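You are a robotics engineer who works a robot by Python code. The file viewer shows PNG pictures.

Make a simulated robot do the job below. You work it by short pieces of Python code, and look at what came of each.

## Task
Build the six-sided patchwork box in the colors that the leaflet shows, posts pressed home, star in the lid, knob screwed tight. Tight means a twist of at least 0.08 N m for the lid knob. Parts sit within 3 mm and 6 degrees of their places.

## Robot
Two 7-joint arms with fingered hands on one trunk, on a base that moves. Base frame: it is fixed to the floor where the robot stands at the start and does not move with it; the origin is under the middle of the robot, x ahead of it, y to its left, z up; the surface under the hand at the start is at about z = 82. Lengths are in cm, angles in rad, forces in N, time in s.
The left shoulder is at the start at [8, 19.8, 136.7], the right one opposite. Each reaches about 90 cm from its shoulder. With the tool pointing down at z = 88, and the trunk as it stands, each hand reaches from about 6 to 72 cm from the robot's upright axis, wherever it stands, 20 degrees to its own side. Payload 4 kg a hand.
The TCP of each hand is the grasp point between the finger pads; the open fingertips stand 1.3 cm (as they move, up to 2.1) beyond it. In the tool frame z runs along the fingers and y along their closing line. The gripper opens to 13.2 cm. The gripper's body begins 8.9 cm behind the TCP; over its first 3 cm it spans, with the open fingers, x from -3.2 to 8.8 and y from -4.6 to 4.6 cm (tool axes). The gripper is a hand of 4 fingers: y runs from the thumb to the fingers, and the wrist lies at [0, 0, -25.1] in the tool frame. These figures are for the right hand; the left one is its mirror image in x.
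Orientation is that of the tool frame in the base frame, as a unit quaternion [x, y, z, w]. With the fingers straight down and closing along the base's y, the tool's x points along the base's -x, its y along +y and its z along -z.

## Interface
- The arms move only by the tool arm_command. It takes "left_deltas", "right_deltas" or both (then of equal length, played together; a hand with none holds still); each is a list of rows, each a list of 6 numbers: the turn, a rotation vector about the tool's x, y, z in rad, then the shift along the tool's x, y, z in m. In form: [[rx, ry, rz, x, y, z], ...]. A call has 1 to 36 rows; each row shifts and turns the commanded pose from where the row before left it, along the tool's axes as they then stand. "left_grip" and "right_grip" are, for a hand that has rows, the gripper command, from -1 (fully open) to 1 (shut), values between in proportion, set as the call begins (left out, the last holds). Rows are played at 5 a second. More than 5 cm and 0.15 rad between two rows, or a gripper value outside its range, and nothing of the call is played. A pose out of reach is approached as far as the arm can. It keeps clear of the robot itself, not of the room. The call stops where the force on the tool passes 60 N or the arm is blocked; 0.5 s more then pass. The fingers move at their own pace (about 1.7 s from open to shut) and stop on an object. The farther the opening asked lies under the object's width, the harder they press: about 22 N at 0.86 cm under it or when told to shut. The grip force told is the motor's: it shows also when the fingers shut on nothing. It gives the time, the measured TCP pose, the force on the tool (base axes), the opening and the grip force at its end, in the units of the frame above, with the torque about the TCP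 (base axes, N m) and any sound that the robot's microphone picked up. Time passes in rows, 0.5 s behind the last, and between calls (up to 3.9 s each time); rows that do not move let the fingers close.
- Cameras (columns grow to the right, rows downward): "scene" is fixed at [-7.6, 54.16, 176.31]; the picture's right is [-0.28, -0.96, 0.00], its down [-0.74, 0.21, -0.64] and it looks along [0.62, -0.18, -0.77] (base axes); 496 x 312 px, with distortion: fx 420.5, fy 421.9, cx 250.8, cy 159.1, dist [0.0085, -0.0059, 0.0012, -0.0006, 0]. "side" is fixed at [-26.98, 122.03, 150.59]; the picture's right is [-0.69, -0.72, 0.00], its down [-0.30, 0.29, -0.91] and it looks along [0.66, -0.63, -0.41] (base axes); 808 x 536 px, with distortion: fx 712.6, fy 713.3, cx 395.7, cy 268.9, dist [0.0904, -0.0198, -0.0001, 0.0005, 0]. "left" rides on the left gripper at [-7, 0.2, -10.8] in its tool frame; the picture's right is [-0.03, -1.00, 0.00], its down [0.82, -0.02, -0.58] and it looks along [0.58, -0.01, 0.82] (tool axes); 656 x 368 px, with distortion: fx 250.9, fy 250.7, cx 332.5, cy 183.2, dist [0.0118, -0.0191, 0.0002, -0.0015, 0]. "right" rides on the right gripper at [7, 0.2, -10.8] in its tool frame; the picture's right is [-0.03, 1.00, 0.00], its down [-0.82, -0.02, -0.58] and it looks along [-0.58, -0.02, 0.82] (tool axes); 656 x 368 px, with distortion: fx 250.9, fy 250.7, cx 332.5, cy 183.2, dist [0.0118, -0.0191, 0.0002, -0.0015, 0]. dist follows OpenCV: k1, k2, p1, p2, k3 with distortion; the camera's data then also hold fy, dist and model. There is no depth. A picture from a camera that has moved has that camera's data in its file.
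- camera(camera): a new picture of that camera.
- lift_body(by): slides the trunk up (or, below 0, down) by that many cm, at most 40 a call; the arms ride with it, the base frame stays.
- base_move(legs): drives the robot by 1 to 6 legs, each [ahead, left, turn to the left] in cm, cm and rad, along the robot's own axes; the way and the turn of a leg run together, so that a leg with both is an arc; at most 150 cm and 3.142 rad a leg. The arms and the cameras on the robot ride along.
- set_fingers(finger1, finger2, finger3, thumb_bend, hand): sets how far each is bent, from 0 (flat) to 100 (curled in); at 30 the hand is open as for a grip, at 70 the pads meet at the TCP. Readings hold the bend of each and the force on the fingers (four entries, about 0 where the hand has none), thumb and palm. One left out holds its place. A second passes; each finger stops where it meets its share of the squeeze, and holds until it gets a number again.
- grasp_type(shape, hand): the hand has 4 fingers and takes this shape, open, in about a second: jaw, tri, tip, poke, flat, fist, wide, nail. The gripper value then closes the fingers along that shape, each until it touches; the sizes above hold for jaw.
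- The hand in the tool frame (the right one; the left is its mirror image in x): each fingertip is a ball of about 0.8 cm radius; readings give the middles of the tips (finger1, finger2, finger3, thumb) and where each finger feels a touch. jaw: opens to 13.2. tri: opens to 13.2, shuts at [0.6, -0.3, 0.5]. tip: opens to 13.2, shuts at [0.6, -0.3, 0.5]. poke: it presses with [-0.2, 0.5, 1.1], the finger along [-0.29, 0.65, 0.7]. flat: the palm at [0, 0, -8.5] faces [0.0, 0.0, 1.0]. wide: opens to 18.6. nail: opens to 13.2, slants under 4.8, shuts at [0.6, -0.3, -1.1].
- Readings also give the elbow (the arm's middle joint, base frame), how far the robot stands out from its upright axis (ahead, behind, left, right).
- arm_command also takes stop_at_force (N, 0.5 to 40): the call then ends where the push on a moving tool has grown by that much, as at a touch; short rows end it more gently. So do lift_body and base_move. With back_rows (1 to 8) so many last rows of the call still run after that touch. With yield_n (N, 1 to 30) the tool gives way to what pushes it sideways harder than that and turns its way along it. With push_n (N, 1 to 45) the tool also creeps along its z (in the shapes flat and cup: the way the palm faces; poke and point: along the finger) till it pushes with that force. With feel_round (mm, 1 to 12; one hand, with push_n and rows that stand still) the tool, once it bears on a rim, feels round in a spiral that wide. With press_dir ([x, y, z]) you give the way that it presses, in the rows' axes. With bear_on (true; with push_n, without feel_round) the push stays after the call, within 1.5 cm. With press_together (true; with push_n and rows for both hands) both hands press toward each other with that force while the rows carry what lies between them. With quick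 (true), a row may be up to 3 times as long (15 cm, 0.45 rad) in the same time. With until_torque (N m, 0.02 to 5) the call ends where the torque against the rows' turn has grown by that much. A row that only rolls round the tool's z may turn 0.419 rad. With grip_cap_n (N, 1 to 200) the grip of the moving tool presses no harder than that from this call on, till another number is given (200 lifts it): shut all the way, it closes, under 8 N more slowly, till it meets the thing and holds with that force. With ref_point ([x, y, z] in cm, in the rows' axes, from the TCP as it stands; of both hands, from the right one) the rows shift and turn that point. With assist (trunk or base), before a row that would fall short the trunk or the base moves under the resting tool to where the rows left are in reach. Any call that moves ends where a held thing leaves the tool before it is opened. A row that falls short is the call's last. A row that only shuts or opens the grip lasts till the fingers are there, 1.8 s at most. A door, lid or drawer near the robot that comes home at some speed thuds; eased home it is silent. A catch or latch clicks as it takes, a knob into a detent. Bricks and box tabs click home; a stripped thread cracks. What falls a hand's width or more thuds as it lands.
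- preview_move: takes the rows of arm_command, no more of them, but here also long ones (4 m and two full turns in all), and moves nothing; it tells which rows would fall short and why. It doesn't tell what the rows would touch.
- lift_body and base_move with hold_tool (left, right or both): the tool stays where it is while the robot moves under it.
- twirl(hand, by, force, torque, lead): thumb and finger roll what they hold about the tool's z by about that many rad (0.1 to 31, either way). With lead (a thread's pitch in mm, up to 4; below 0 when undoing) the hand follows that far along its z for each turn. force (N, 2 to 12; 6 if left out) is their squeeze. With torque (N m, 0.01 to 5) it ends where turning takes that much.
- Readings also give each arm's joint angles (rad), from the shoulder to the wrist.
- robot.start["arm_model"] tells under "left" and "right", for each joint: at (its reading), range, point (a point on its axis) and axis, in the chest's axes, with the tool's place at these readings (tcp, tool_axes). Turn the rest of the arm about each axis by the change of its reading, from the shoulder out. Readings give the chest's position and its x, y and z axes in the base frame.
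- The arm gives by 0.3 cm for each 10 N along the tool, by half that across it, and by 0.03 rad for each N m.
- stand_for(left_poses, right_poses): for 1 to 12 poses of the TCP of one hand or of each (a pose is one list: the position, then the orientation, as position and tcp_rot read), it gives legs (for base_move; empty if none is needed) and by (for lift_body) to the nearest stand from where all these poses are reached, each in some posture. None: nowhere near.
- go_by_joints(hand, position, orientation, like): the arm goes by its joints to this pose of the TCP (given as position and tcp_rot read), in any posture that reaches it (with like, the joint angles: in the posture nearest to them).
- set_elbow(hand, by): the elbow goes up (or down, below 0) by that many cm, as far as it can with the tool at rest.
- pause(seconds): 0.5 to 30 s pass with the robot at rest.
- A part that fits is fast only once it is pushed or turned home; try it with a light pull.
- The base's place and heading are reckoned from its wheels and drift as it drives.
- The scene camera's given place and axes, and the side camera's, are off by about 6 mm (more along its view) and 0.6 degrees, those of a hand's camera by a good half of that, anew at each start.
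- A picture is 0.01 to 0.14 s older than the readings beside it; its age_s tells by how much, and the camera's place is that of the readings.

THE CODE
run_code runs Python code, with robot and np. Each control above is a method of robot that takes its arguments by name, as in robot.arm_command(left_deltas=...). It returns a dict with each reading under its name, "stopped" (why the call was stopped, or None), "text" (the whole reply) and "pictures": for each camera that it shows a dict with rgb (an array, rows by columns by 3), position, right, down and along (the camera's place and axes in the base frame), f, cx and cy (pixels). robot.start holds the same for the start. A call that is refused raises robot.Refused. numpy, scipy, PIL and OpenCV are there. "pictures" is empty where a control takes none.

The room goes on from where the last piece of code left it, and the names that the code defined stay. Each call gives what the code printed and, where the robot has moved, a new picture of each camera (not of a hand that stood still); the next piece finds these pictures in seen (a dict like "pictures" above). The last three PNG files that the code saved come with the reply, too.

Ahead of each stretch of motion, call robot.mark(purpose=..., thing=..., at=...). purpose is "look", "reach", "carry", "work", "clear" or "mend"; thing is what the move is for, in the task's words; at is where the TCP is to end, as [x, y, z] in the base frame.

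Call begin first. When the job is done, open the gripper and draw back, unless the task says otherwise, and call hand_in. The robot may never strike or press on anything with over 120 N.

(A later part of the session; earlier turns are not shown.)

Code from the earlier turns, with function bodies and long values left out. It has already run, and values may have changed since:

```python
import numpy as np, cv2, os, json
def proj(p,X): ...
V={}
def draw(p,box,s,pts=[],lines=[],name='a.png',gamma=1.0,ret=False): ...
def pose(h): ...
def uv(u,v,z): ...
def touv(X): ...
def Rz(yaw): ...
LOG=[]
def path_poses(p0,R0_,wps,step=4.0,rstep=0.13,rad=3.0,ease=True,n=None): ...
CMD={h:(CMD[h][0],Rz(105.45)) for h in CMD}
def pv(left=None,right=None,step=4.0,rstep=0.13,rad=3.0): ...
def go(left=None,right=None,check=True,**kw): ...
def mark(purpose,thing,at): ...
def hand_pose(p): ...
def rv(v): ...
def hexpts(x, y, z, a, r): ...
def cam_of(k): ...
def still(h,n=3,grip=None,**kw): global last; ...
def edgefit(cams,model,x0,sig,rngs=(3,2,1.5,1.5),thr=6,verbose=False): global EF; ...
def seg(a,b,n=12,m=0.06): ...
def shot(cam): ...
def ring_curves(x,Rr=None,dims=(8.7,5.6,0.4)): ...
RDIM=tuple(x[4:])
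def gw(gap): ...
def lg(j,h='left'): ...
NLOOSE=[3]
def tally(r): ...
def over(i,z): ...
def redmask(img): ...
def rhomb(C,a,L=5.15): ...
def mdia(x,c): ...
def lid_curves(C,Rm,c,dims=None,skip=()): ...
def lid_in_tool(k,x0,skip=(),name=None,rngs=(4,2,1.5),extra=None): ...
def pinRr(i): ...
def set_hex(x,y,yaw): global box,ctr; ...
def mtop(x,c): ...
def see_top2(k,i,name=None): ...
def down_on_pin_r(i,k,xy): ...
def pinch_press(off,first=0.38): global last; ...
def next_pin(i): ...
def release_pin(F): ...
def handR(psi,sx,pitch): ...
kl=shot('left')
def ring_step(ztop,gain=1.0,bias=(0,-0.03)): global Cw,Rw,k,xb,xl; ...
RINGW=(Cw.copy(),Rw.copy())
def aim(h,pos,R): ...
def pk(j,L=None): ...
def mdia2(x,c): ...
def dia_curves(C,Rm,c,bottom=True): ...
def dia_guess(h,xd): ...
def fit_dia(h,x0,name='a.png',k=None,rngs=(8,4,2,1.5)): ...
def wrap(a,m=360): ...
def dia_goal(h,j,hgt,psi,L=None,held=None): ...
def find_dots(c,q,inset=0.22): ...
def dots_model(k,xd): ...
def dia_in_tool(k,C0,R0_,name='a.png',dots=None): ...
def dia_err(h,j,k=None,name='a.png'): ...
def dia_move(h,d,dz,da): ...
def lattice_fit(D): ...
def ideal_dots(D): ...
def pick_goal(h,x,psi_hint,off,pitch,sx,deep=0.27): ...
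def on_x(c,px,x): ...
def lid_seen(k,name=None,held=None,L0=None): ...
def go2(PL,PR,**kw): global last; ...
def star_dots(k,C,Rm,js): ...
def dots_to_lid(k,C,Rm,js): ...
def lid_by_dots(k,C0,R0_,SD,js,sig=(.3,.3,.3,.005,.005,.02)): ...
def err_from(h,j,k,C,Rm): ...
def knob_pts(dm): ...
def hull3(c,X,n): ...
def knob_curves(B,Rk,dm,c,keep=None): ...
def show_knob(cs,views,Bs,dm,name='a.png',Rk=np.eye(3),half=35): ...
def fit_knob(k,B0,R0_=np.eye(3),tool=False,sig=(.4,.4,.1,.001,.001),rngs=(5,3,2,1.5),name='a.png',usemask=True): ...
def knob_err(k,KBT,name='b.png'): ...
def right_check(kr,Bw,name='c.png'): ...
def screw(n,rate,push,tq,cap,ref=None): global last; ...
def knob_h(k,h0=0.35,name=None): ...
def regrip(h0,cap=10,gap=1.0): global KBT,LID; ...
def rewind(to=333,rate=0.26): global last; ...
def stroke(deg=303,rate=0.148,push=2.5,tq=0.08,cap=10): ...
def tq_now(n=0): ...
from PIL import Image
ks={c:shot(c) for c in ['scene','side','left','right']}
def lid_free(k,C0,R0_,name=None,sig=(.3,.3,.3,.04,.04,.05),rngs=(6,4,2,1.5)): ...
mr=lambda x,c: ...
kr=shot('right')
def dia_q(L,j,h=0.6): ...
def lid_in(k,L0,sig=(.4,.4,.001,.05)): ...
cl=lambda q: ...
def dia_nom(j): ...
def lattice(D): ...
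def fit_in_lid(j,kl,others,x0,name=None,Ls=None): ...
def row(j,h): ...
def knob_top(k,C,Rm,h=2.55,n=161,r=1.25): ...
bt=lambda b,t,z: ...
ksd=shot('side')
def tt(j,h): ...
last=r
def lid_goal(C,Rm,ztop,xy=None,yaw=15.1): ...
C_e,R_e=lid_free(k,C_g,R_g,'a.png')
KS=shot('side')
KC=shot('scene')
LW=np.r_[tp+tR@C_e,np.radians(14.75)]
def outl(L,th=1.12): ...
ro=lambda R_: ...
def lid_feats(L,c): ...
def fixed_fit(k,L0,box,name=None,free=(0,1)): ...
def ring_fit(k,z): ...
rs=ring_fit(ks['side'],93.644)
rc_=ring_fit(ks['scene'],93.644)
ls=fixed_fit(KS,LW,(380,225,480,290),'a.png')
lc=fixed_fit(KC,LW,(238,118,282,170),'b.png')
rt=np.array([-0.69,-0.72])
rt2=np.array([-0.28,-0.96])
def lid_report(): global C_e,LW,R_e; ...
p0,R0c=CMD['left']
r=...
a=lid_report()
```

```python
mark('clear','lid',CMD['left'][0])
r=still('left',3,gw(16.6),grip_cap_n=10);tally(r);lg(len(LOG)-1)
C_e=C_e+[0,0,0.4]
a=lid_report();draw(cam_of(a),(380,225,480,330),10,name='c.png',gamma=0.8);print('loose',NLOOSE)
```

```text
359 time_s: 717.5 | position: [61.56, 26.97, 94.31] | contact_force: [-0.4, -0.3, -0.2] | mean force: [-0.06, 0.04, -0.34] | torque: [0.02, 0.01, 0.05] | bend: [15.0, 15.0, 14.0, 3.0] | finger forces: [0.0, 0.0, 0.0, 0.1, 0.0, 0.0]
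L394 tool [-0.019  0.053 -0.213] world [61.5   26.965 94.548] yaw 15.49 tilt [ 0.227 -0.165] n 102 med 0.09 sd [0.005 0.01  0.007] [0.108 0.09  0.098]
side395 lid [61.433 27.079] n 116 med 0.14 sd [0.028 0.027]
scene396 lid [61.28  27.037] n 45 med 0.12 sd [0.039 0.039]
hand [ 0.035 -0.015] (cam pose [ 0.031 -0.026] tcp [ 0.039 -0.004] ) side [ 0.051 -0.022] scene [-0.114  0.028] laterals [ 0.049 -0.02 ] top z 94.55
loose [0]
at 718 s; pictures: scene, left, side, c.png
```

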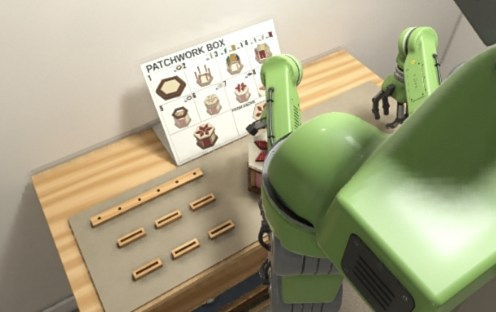

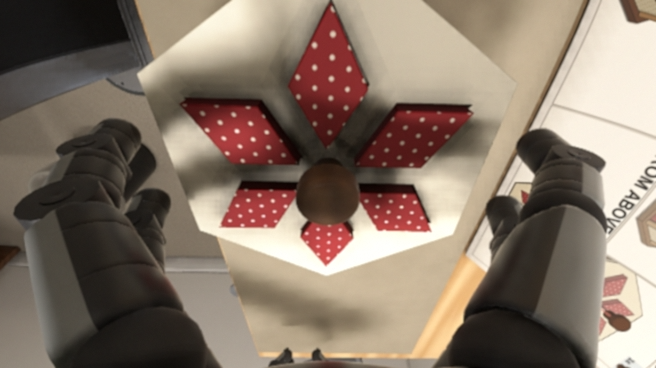

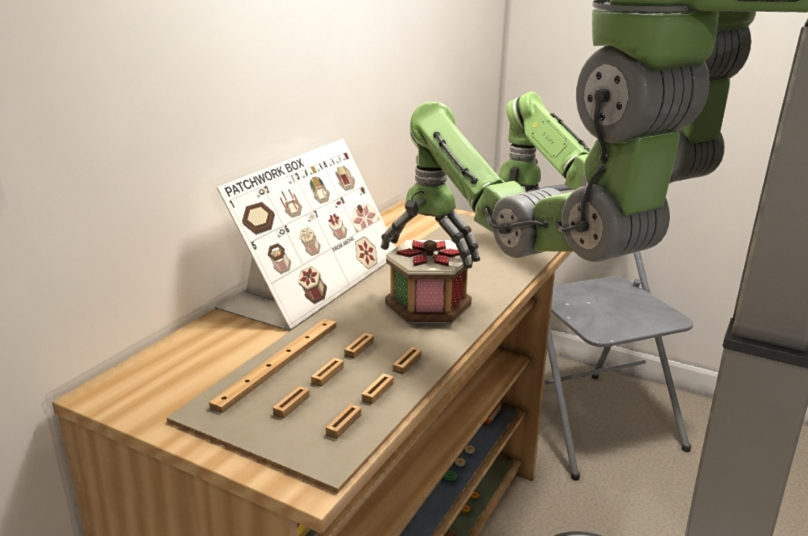

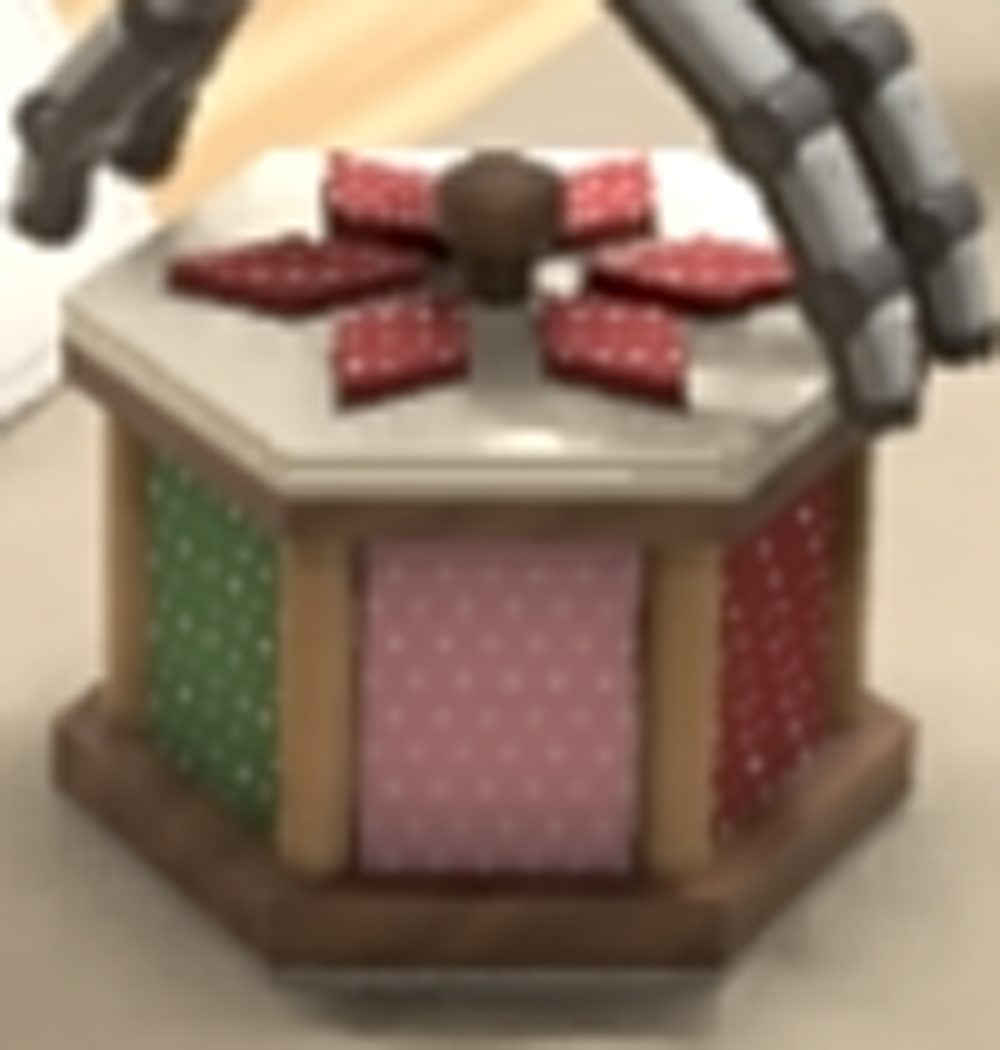

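```python
pl,Rl=CMD['left'];pr,Rr=CMD['right']
WL=[(pl+[0,0,6.0],Rl),(uv(-9,22,102),Rz(200))]
WR=[(pr+[0,0,3],Rr),(uv(-6,-38,97),Rr)]
print(pv(WL,WR,3.0,0.13,2.0))
N,t=pv(WL,WR,3.0,0.13,2.0)
PLs=path_poses(pl,Rl,WL,3.0,0.13,2.0,True,N);print([np.round(touv(p),1).tolist() for p,_ in PLs])
assert t.startswith('every row')
mark('clear','box',WL[-1][0])
r=go(left=WL,right=WR,lgrip=-1,rgrip=-1,step=3.0,rad=2.0,tail=3,check=False);tally(r)
ksd,ksc,kr,kl=shot('side'),shot('scene'),shot('right'),shot('left')
draw(cam_of(ksd),(215,130,500,335),5,name='a.png');draw(cam_of(ksc),(130,10,340,215),6,name='b.png')
Image.fromarray(np.vstack([V[kr]['rgb'][::-1,::-1],V[kl]['rgb'][::-1,::-1]]).astype(np.uint8)).resize((1312,1472),Image.LANCZOS).save('c.png')
```

```text
(11, 'left hand would fall short: row 8, 9, 10 (row 8: joint 3, 6 at its end (1 is at the shoulder); short by 1.1 cm and 0.0 rad; the last pose is in reach with the trunk moved by 5.0 cm; with assist the robot looks for a place from which the rows are in reach)\nleft fingertips at the last pose, as now bent (base frame): [[38.0, 44.8, 101.9], [39.2, 41.4, 101.9], [56.3, 47.5, 102.1], [55.0, 51.0, 102.1]]\nright fingertips at the last pose, as now bent (base frame): [[64.4, -13.3, 96.7], [63.4, -9.8, 96.9], [67.7, -8.6, 96.9], [68.7, -12.1, 96.7]]')
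[[-0.1, -0.2, 96.5], [-0.2, -0.2, 99.4], [-0.8, 1.3, 100.9], [-1.9, 4.1, 101.0], [-3.0, 6.9, 101.2], [-4.1, 9.6, 101.3], [-5.2, 12.4, 101.5], [-6.3, 15.2, 101.6], [-7.4, 18.0, 101.8], [-8.5, 20.8, 101.9], [-9.0, 22.0, 102.0]]
Traceback (most recent call last):
  File "code278", line 7, in <module>
    assert t.startswith('every row')
           ~~~~~~~~~~~~^^^^^^^^^^^^^
AssertionError
at 718 s; pictures: scene, side
```

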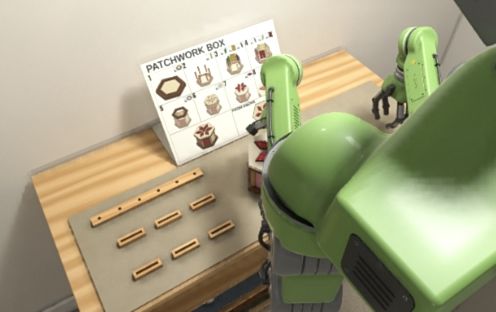

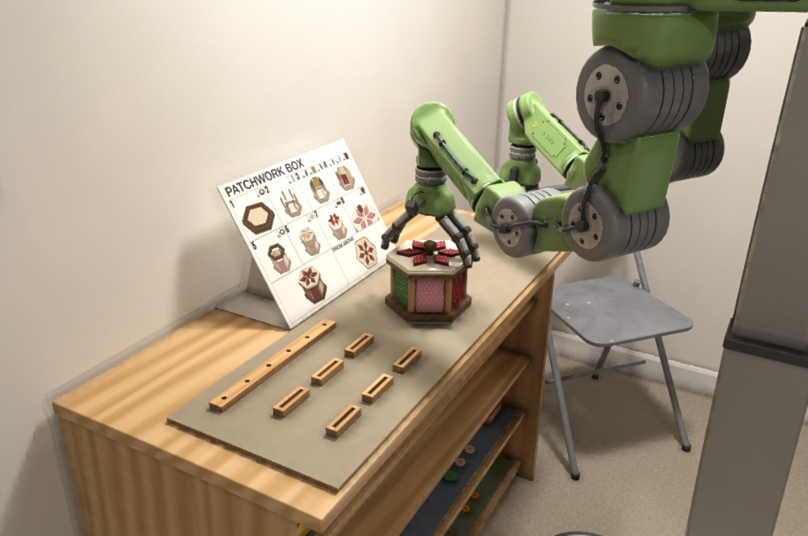

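```python
for end in [uv(-3,23,99.5),uv(0,23,99),uv(0,22,98)]:
    WL=[(pl+[0,0,5.2],Rl),(end,Rl)]
    N,t=pv(WL,WR,3.0,0.13,2.0);print(t[:120])
    if t.startswith('every row'):break
assert t.startswith('every row')
mark('clear','box',WL[-1][0])
r=go(left=WL,right=WR,lgrip=-1,rgrip=-1,step=3.0,rad=2.0,tail=3,check=False);tally(r)
ksd,ksc,kr,kl=shot('side'),shot('scene'),shot('right'),shot('left')
draw(cam_of(ksd),(215,130,500,335),5,name='a.png');draw(cam_of(ksc),(130,10,340,215),6,name='b.png')
Image.fromarray(np.vstack([V[kr]['rgb'][::-1,::-1],V[kl]['rgb'][::-1,::-1]]).astype(np.uint8)).resize((1312,1472),Image.LANCZOS).save('c.png')
```

```text
every row is in reach
left fingertips at the last pose, as now bent (base frame): [[43.5, 48.0, 99.5], [44.4, 44.6, 99.5
left rows 11 cmd [52.468 48.522 99.5  ] est-cmd [ 0.183  0.122 -0.562] yaw 195.47 tilt [-0.051 -0.478]
right rows 11 cmd [ 65.982 -11.038  97.   ] est-cmd [0.114 0.096 0.279] yaw 196.03 tilt [-0.851  3.645]
t=720.4 stopped=None
 left pos [52.63, 48.64, 98.92] F [-0.4, -0.8, 1.2] T [-0.01, 0.01, 0.01] gap 18.54 gf 0.0 ff [0.1, 0.0, 0.1, 0.0, 0.1, 0.1]
 right pos [66.07, -10.85, 97.29] F [0.7, 0.2, 0.0] T [-0.03, 0.03, 0.0] gap 18.38 gf 0.1 ff [0.1, 0.0, 0.1, 0.0, 0.0, 0.0]
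  left_mean force: [-0.41, -0.09, 0.37]
  right_mean force: [-0.34, -0.4, -0.18]
  left joints allow a turn about the tool's z of: [1.92, -4.189]
  right joints allow a turn about the tool's z of: [4.887, -1.396]
at 720 s; pictures: scene, right, left, side, a.png, b.png, c.png
```

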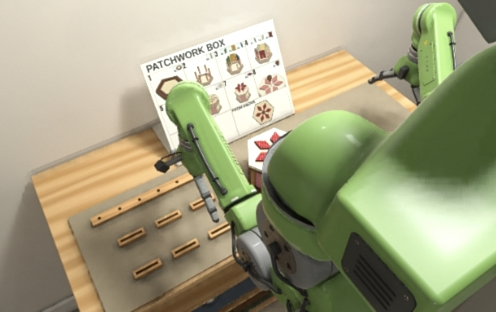

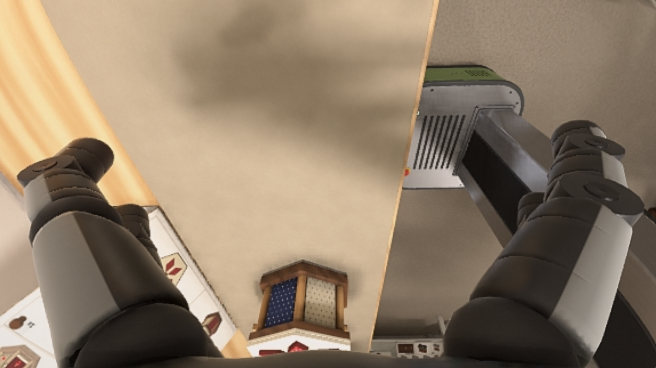

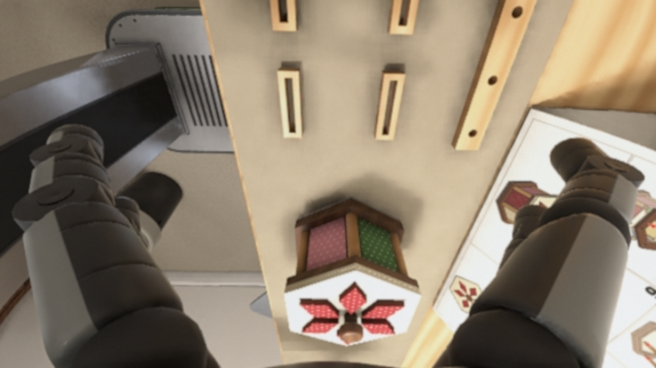

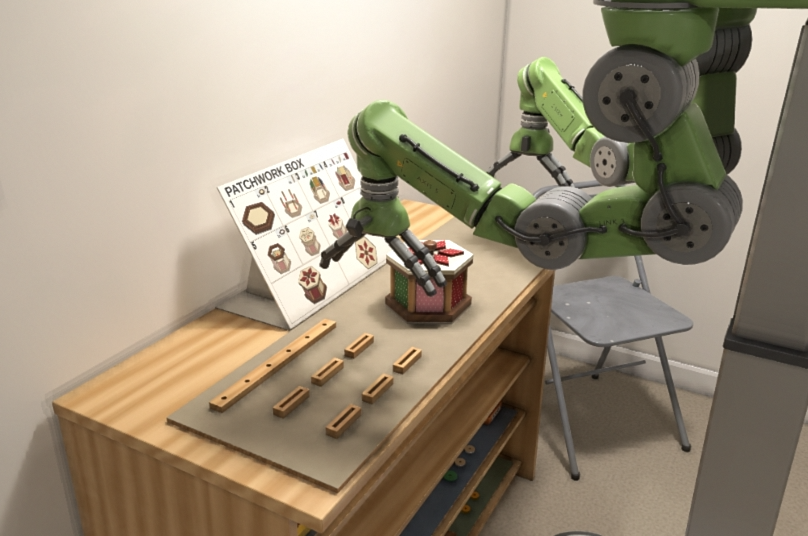

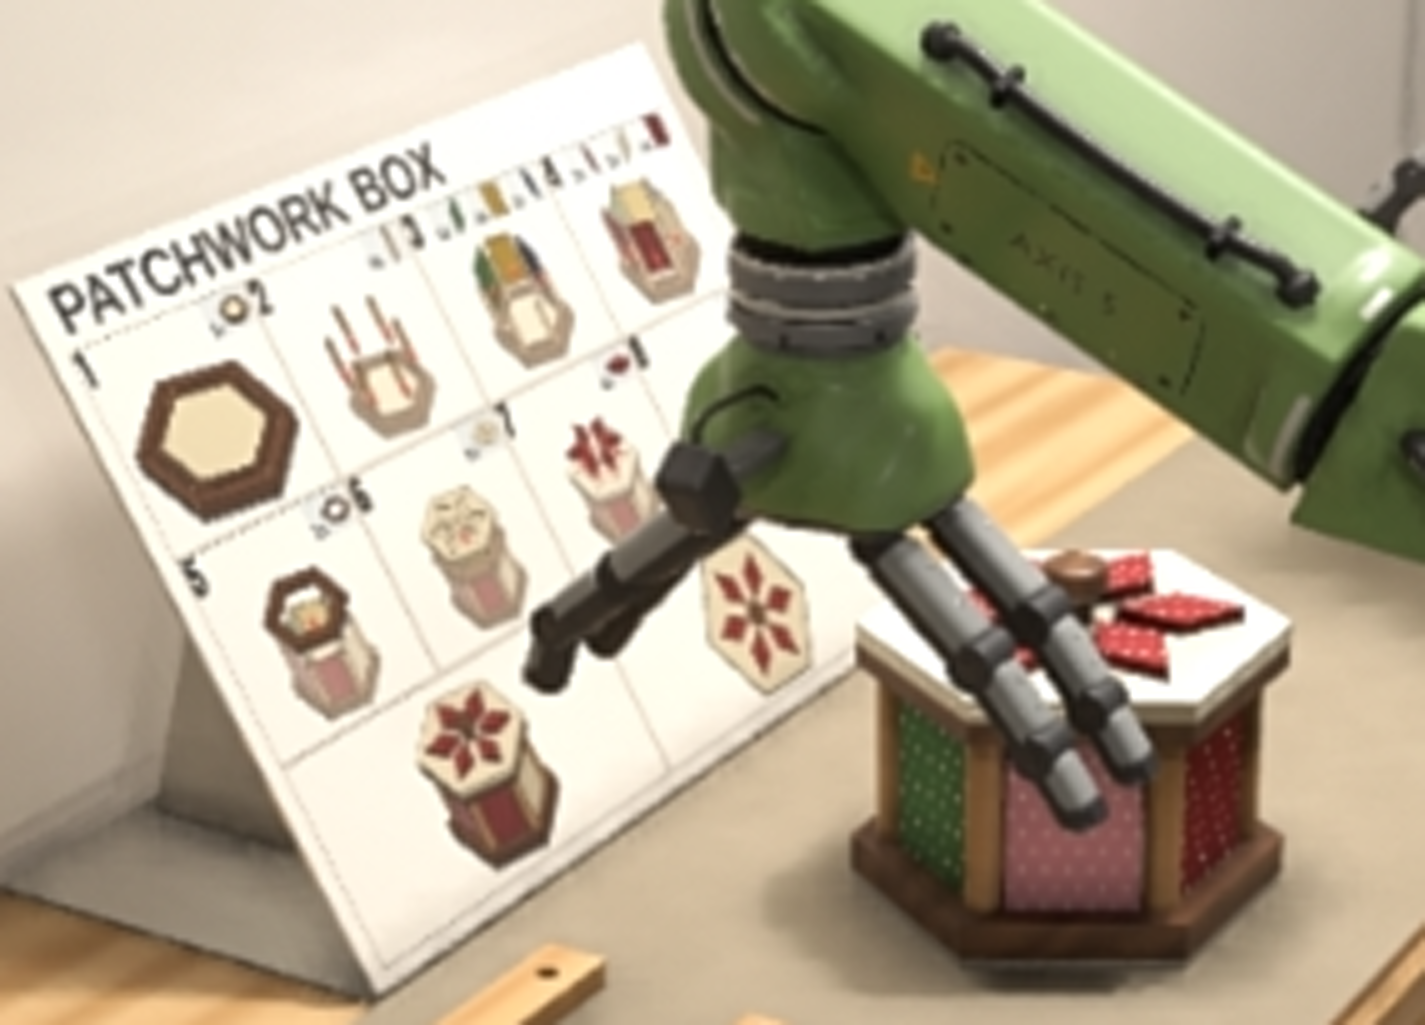

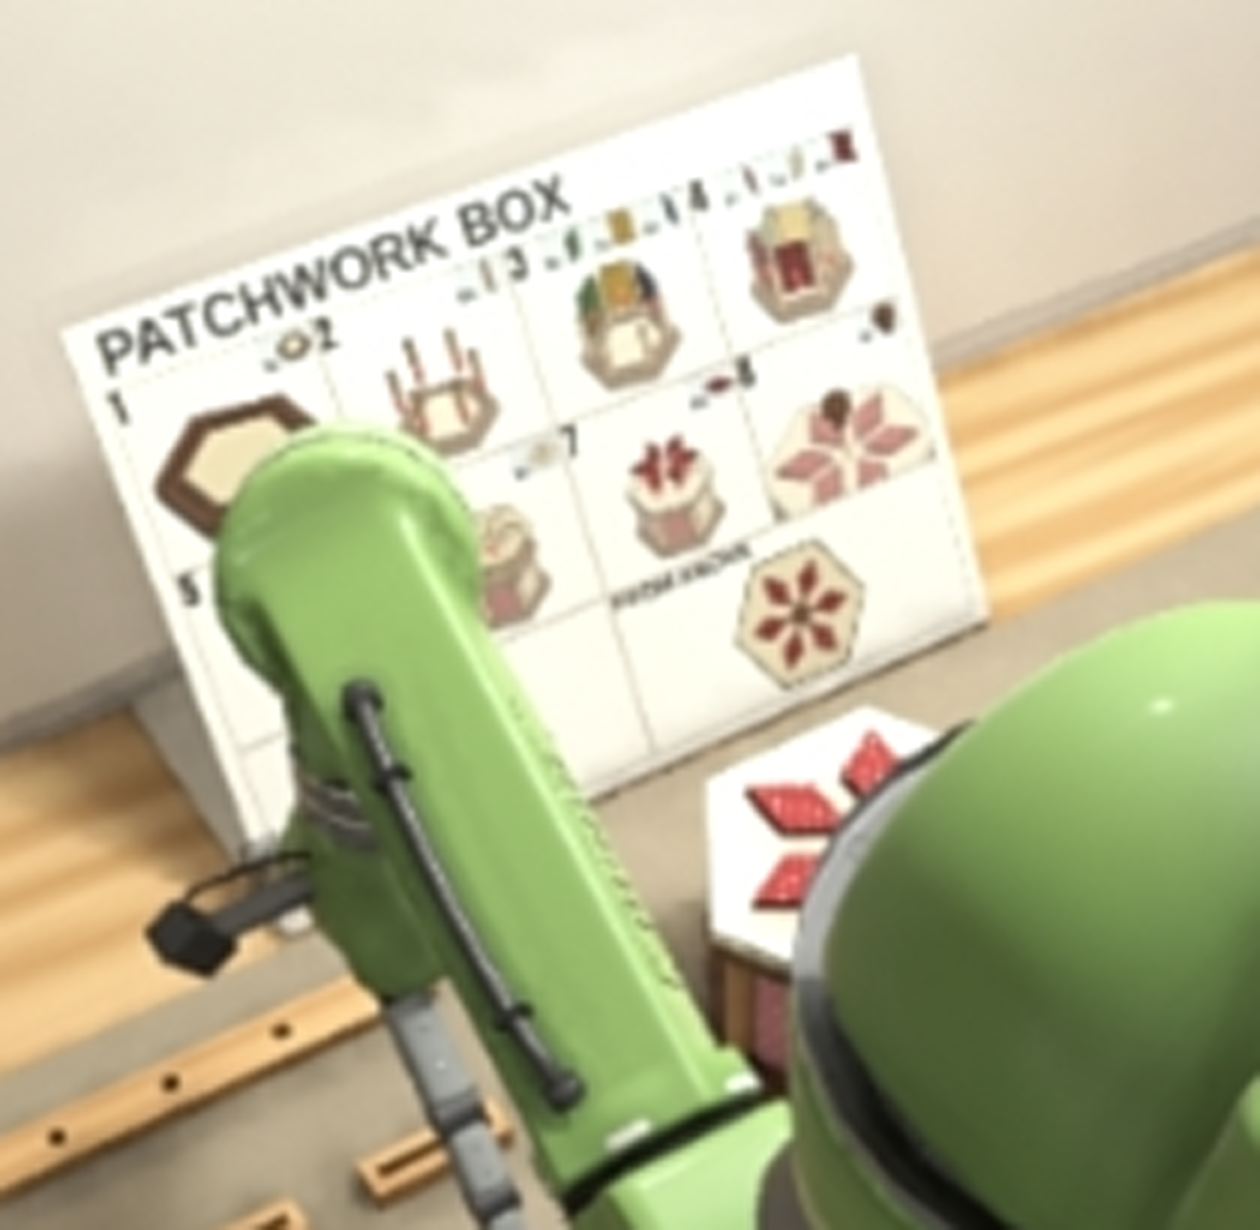

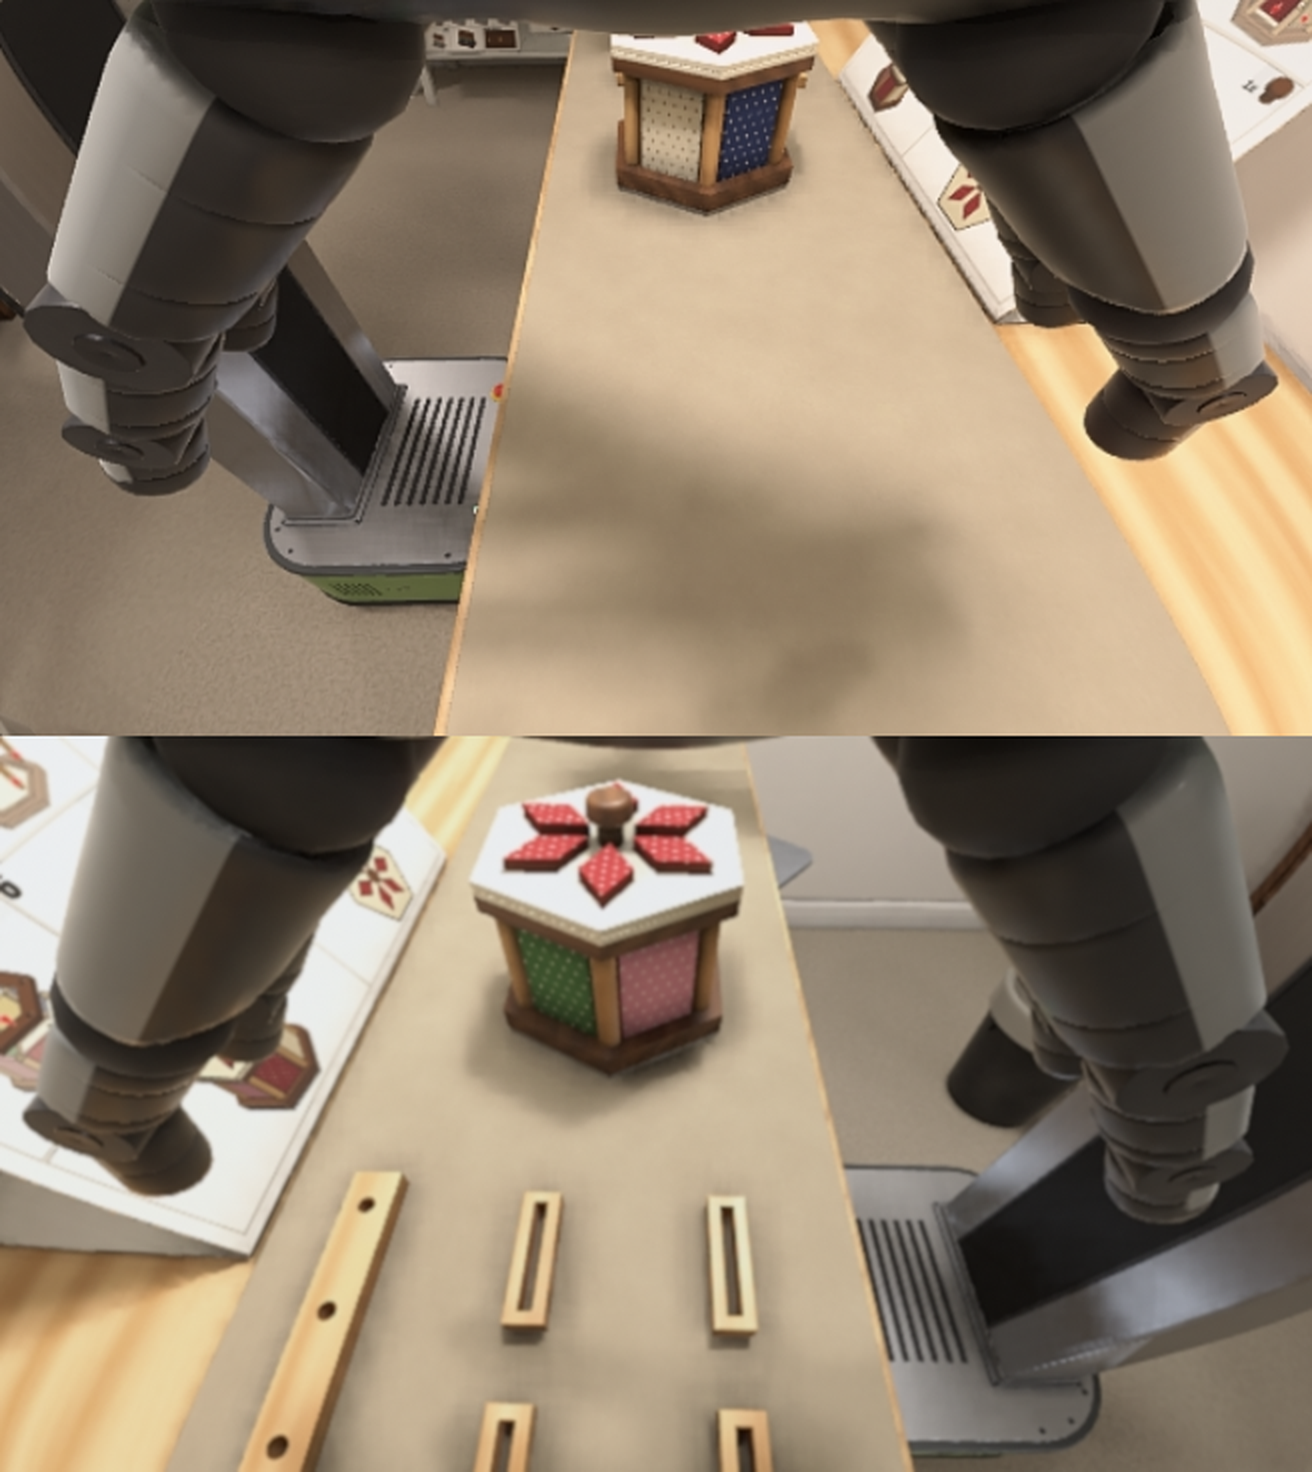

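```python
c=cam_of('L394');cl_=lambda q:np.vstack([q,q[:1]])
draw(c,(130,0,530,290),3.5,[],[proj(c,cl_(dia_q(LW,j))) for j in range(6)]+[proj(c,cl_(hexpts(*LW[:3],LW[3],8.6)))],name='a.png',gamma=0.65)
x,c=lid_in(kl,LW,sig=(.4,.4,.15,.05))
A=draw(c,(270,185,435,355),8,[],[proj(c,cl_(dia_q(x,j))) for j in range(6)],gamma=0.8,ret=True);Image.fromarray(A[::-1,::-1]).save('b.png')
A=draw(cam_of(kr),(235,250,365,362),9,gamma=0.8,ret=True);Image.fromarray(A[::-1,::-1]).save('c.png')
print([(j,l) for j,t in enumerate(LOG) for l in t.split('\n') if l.startswith('heard') and j>255],NLOOSE)
```

```text
L400 [61.516 27.217 94.557] 15.768616962062952 120 0.08944114376905918
[(257, 'heard: snap'), (263, 'heard: snap')] [0]
at 720 s; pictures: a.png, b.png, c.png
```

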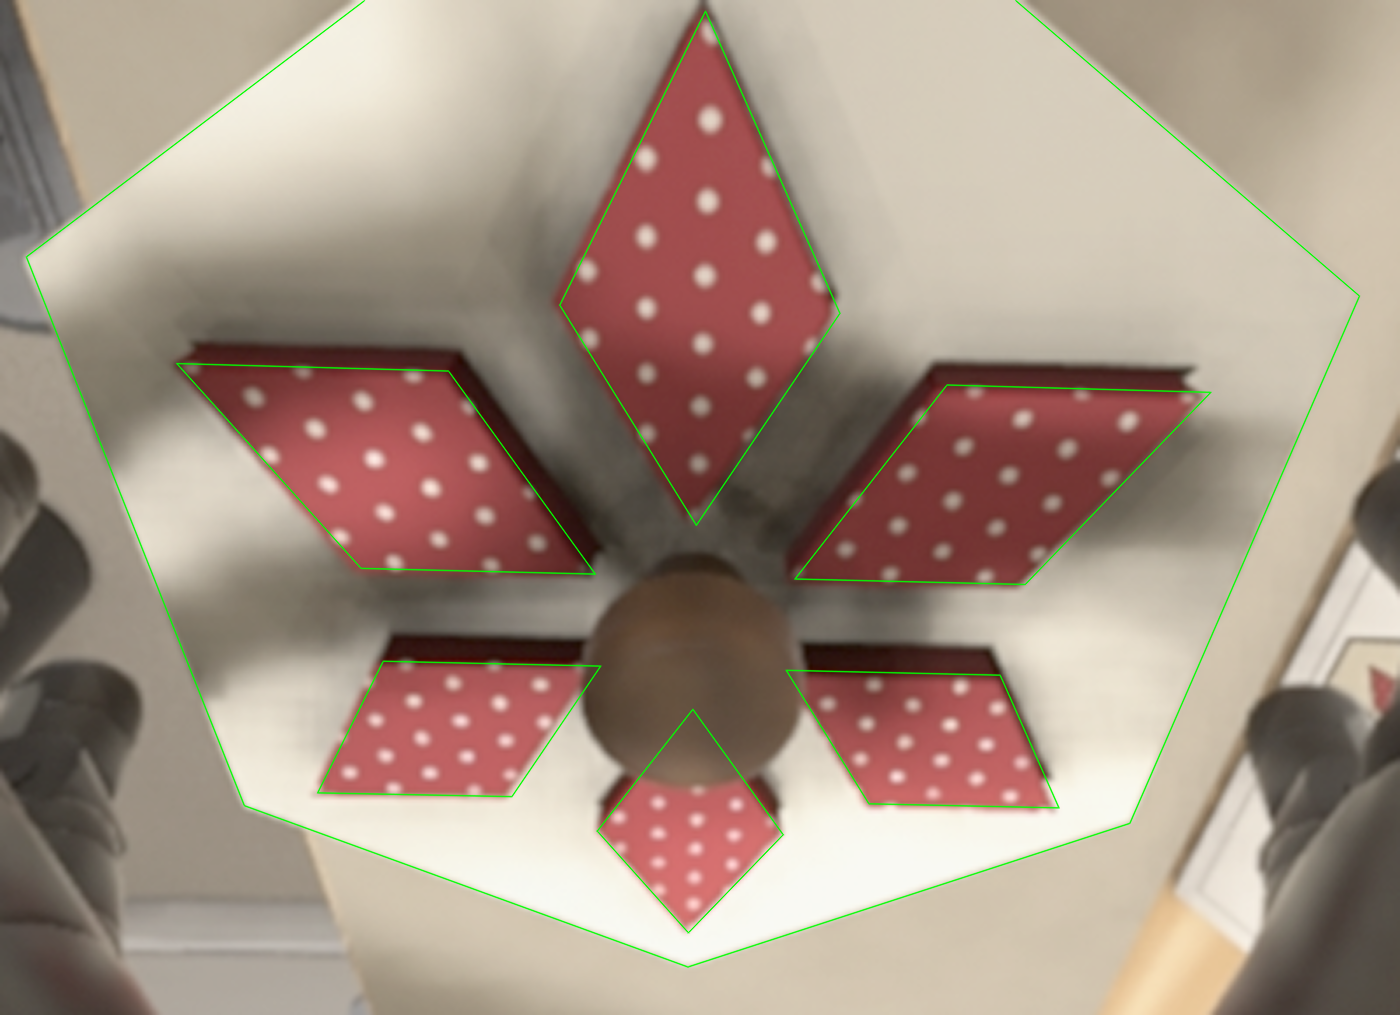

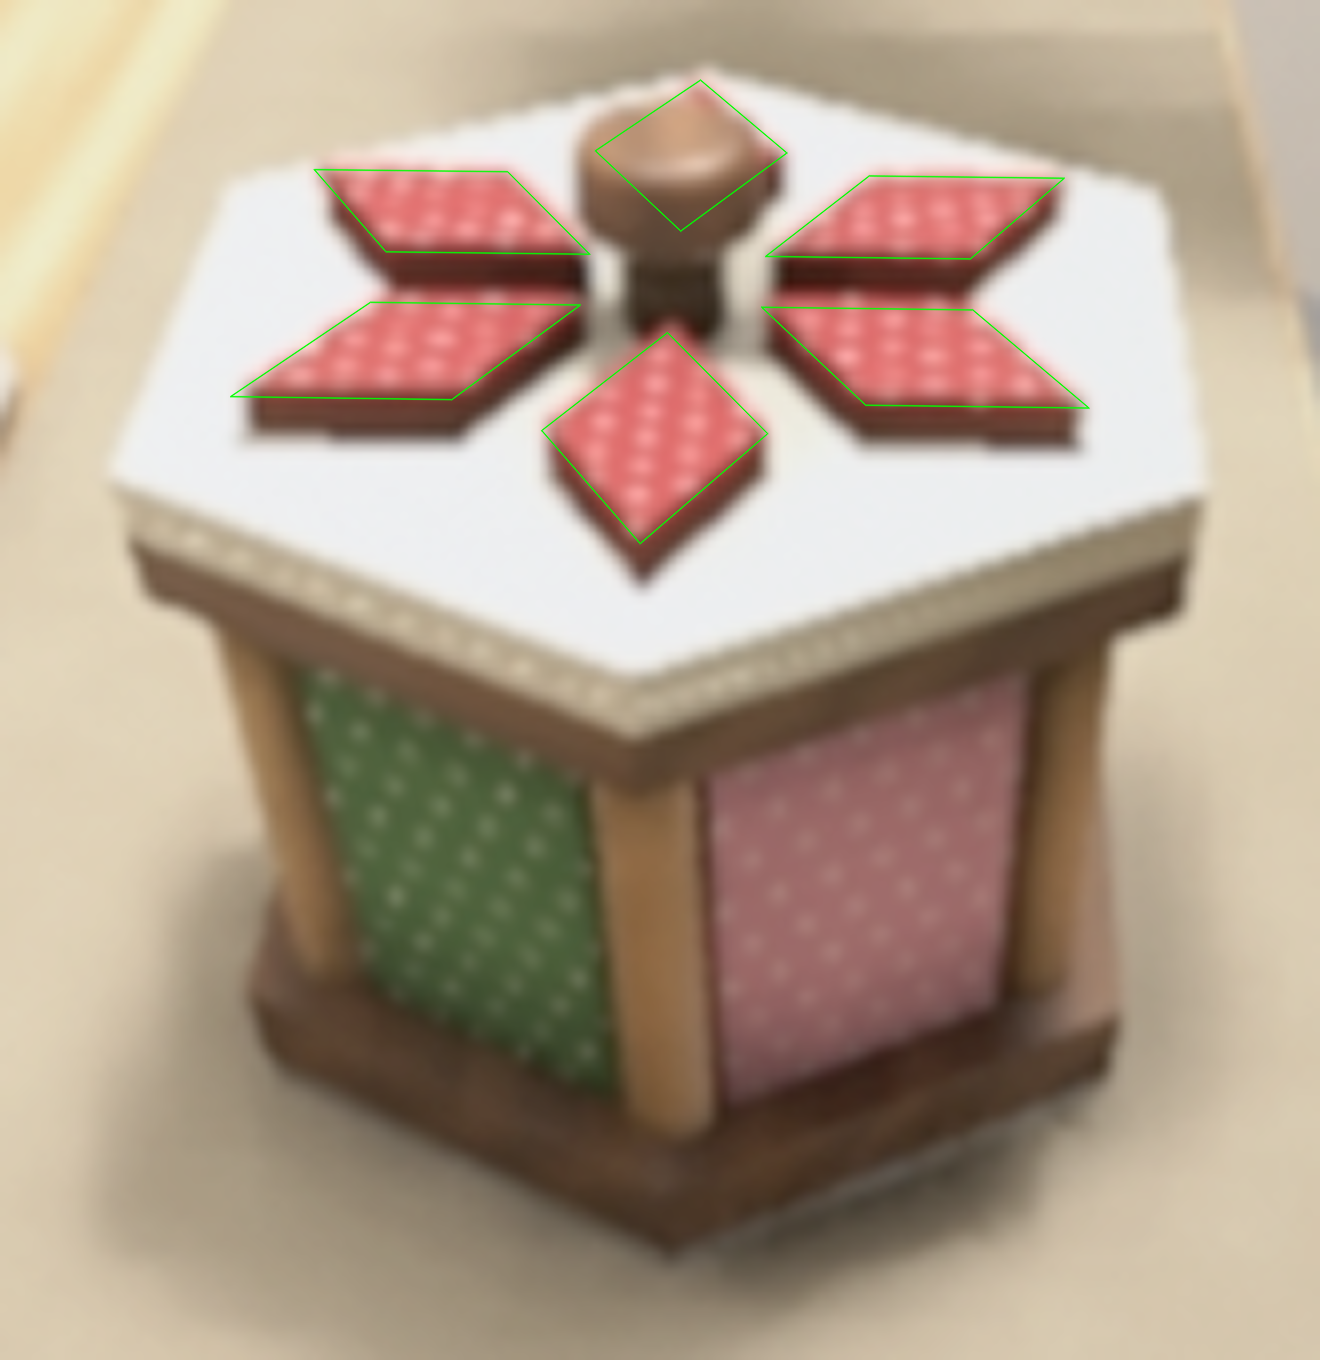

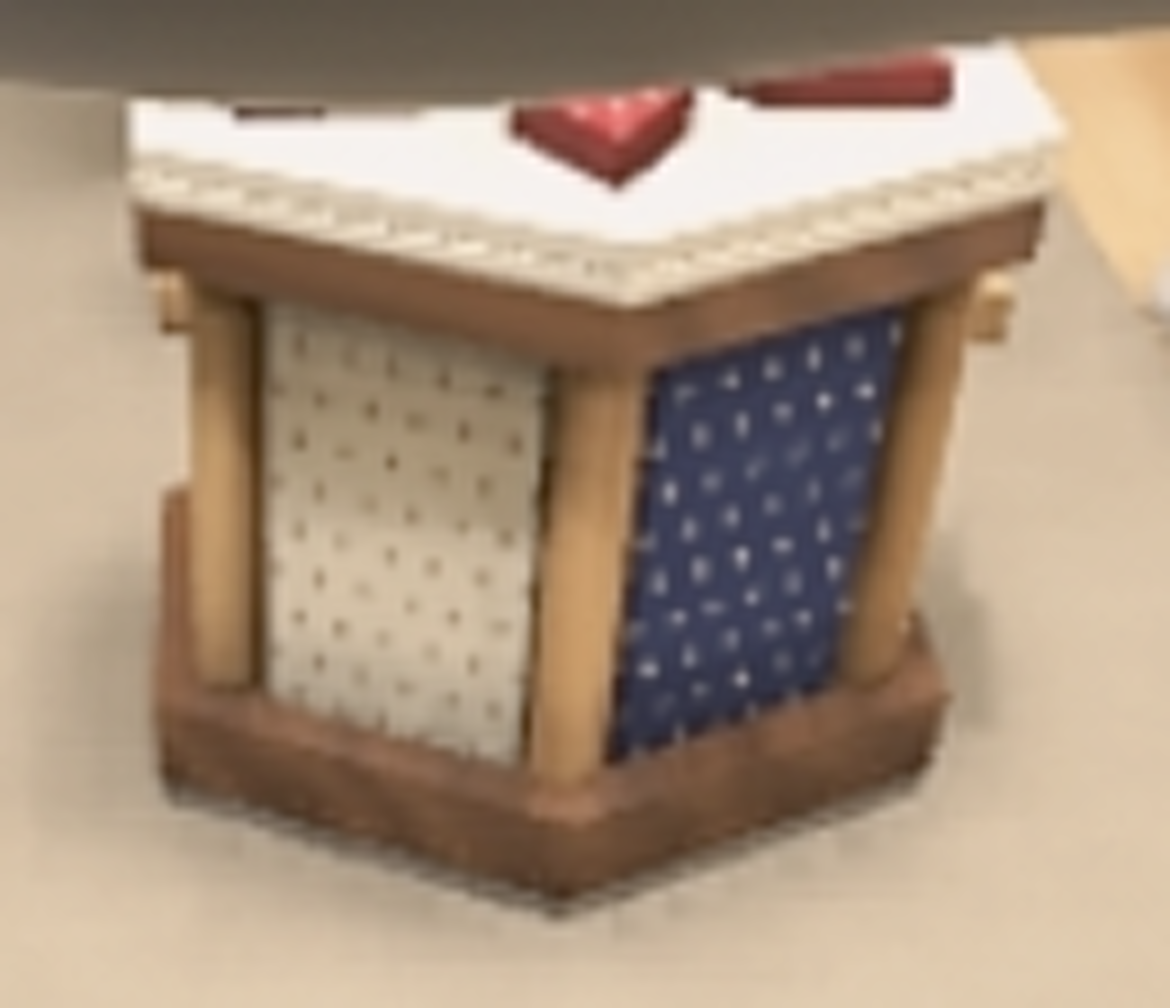

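Request:
hand_in()

```text
Handed in.
```

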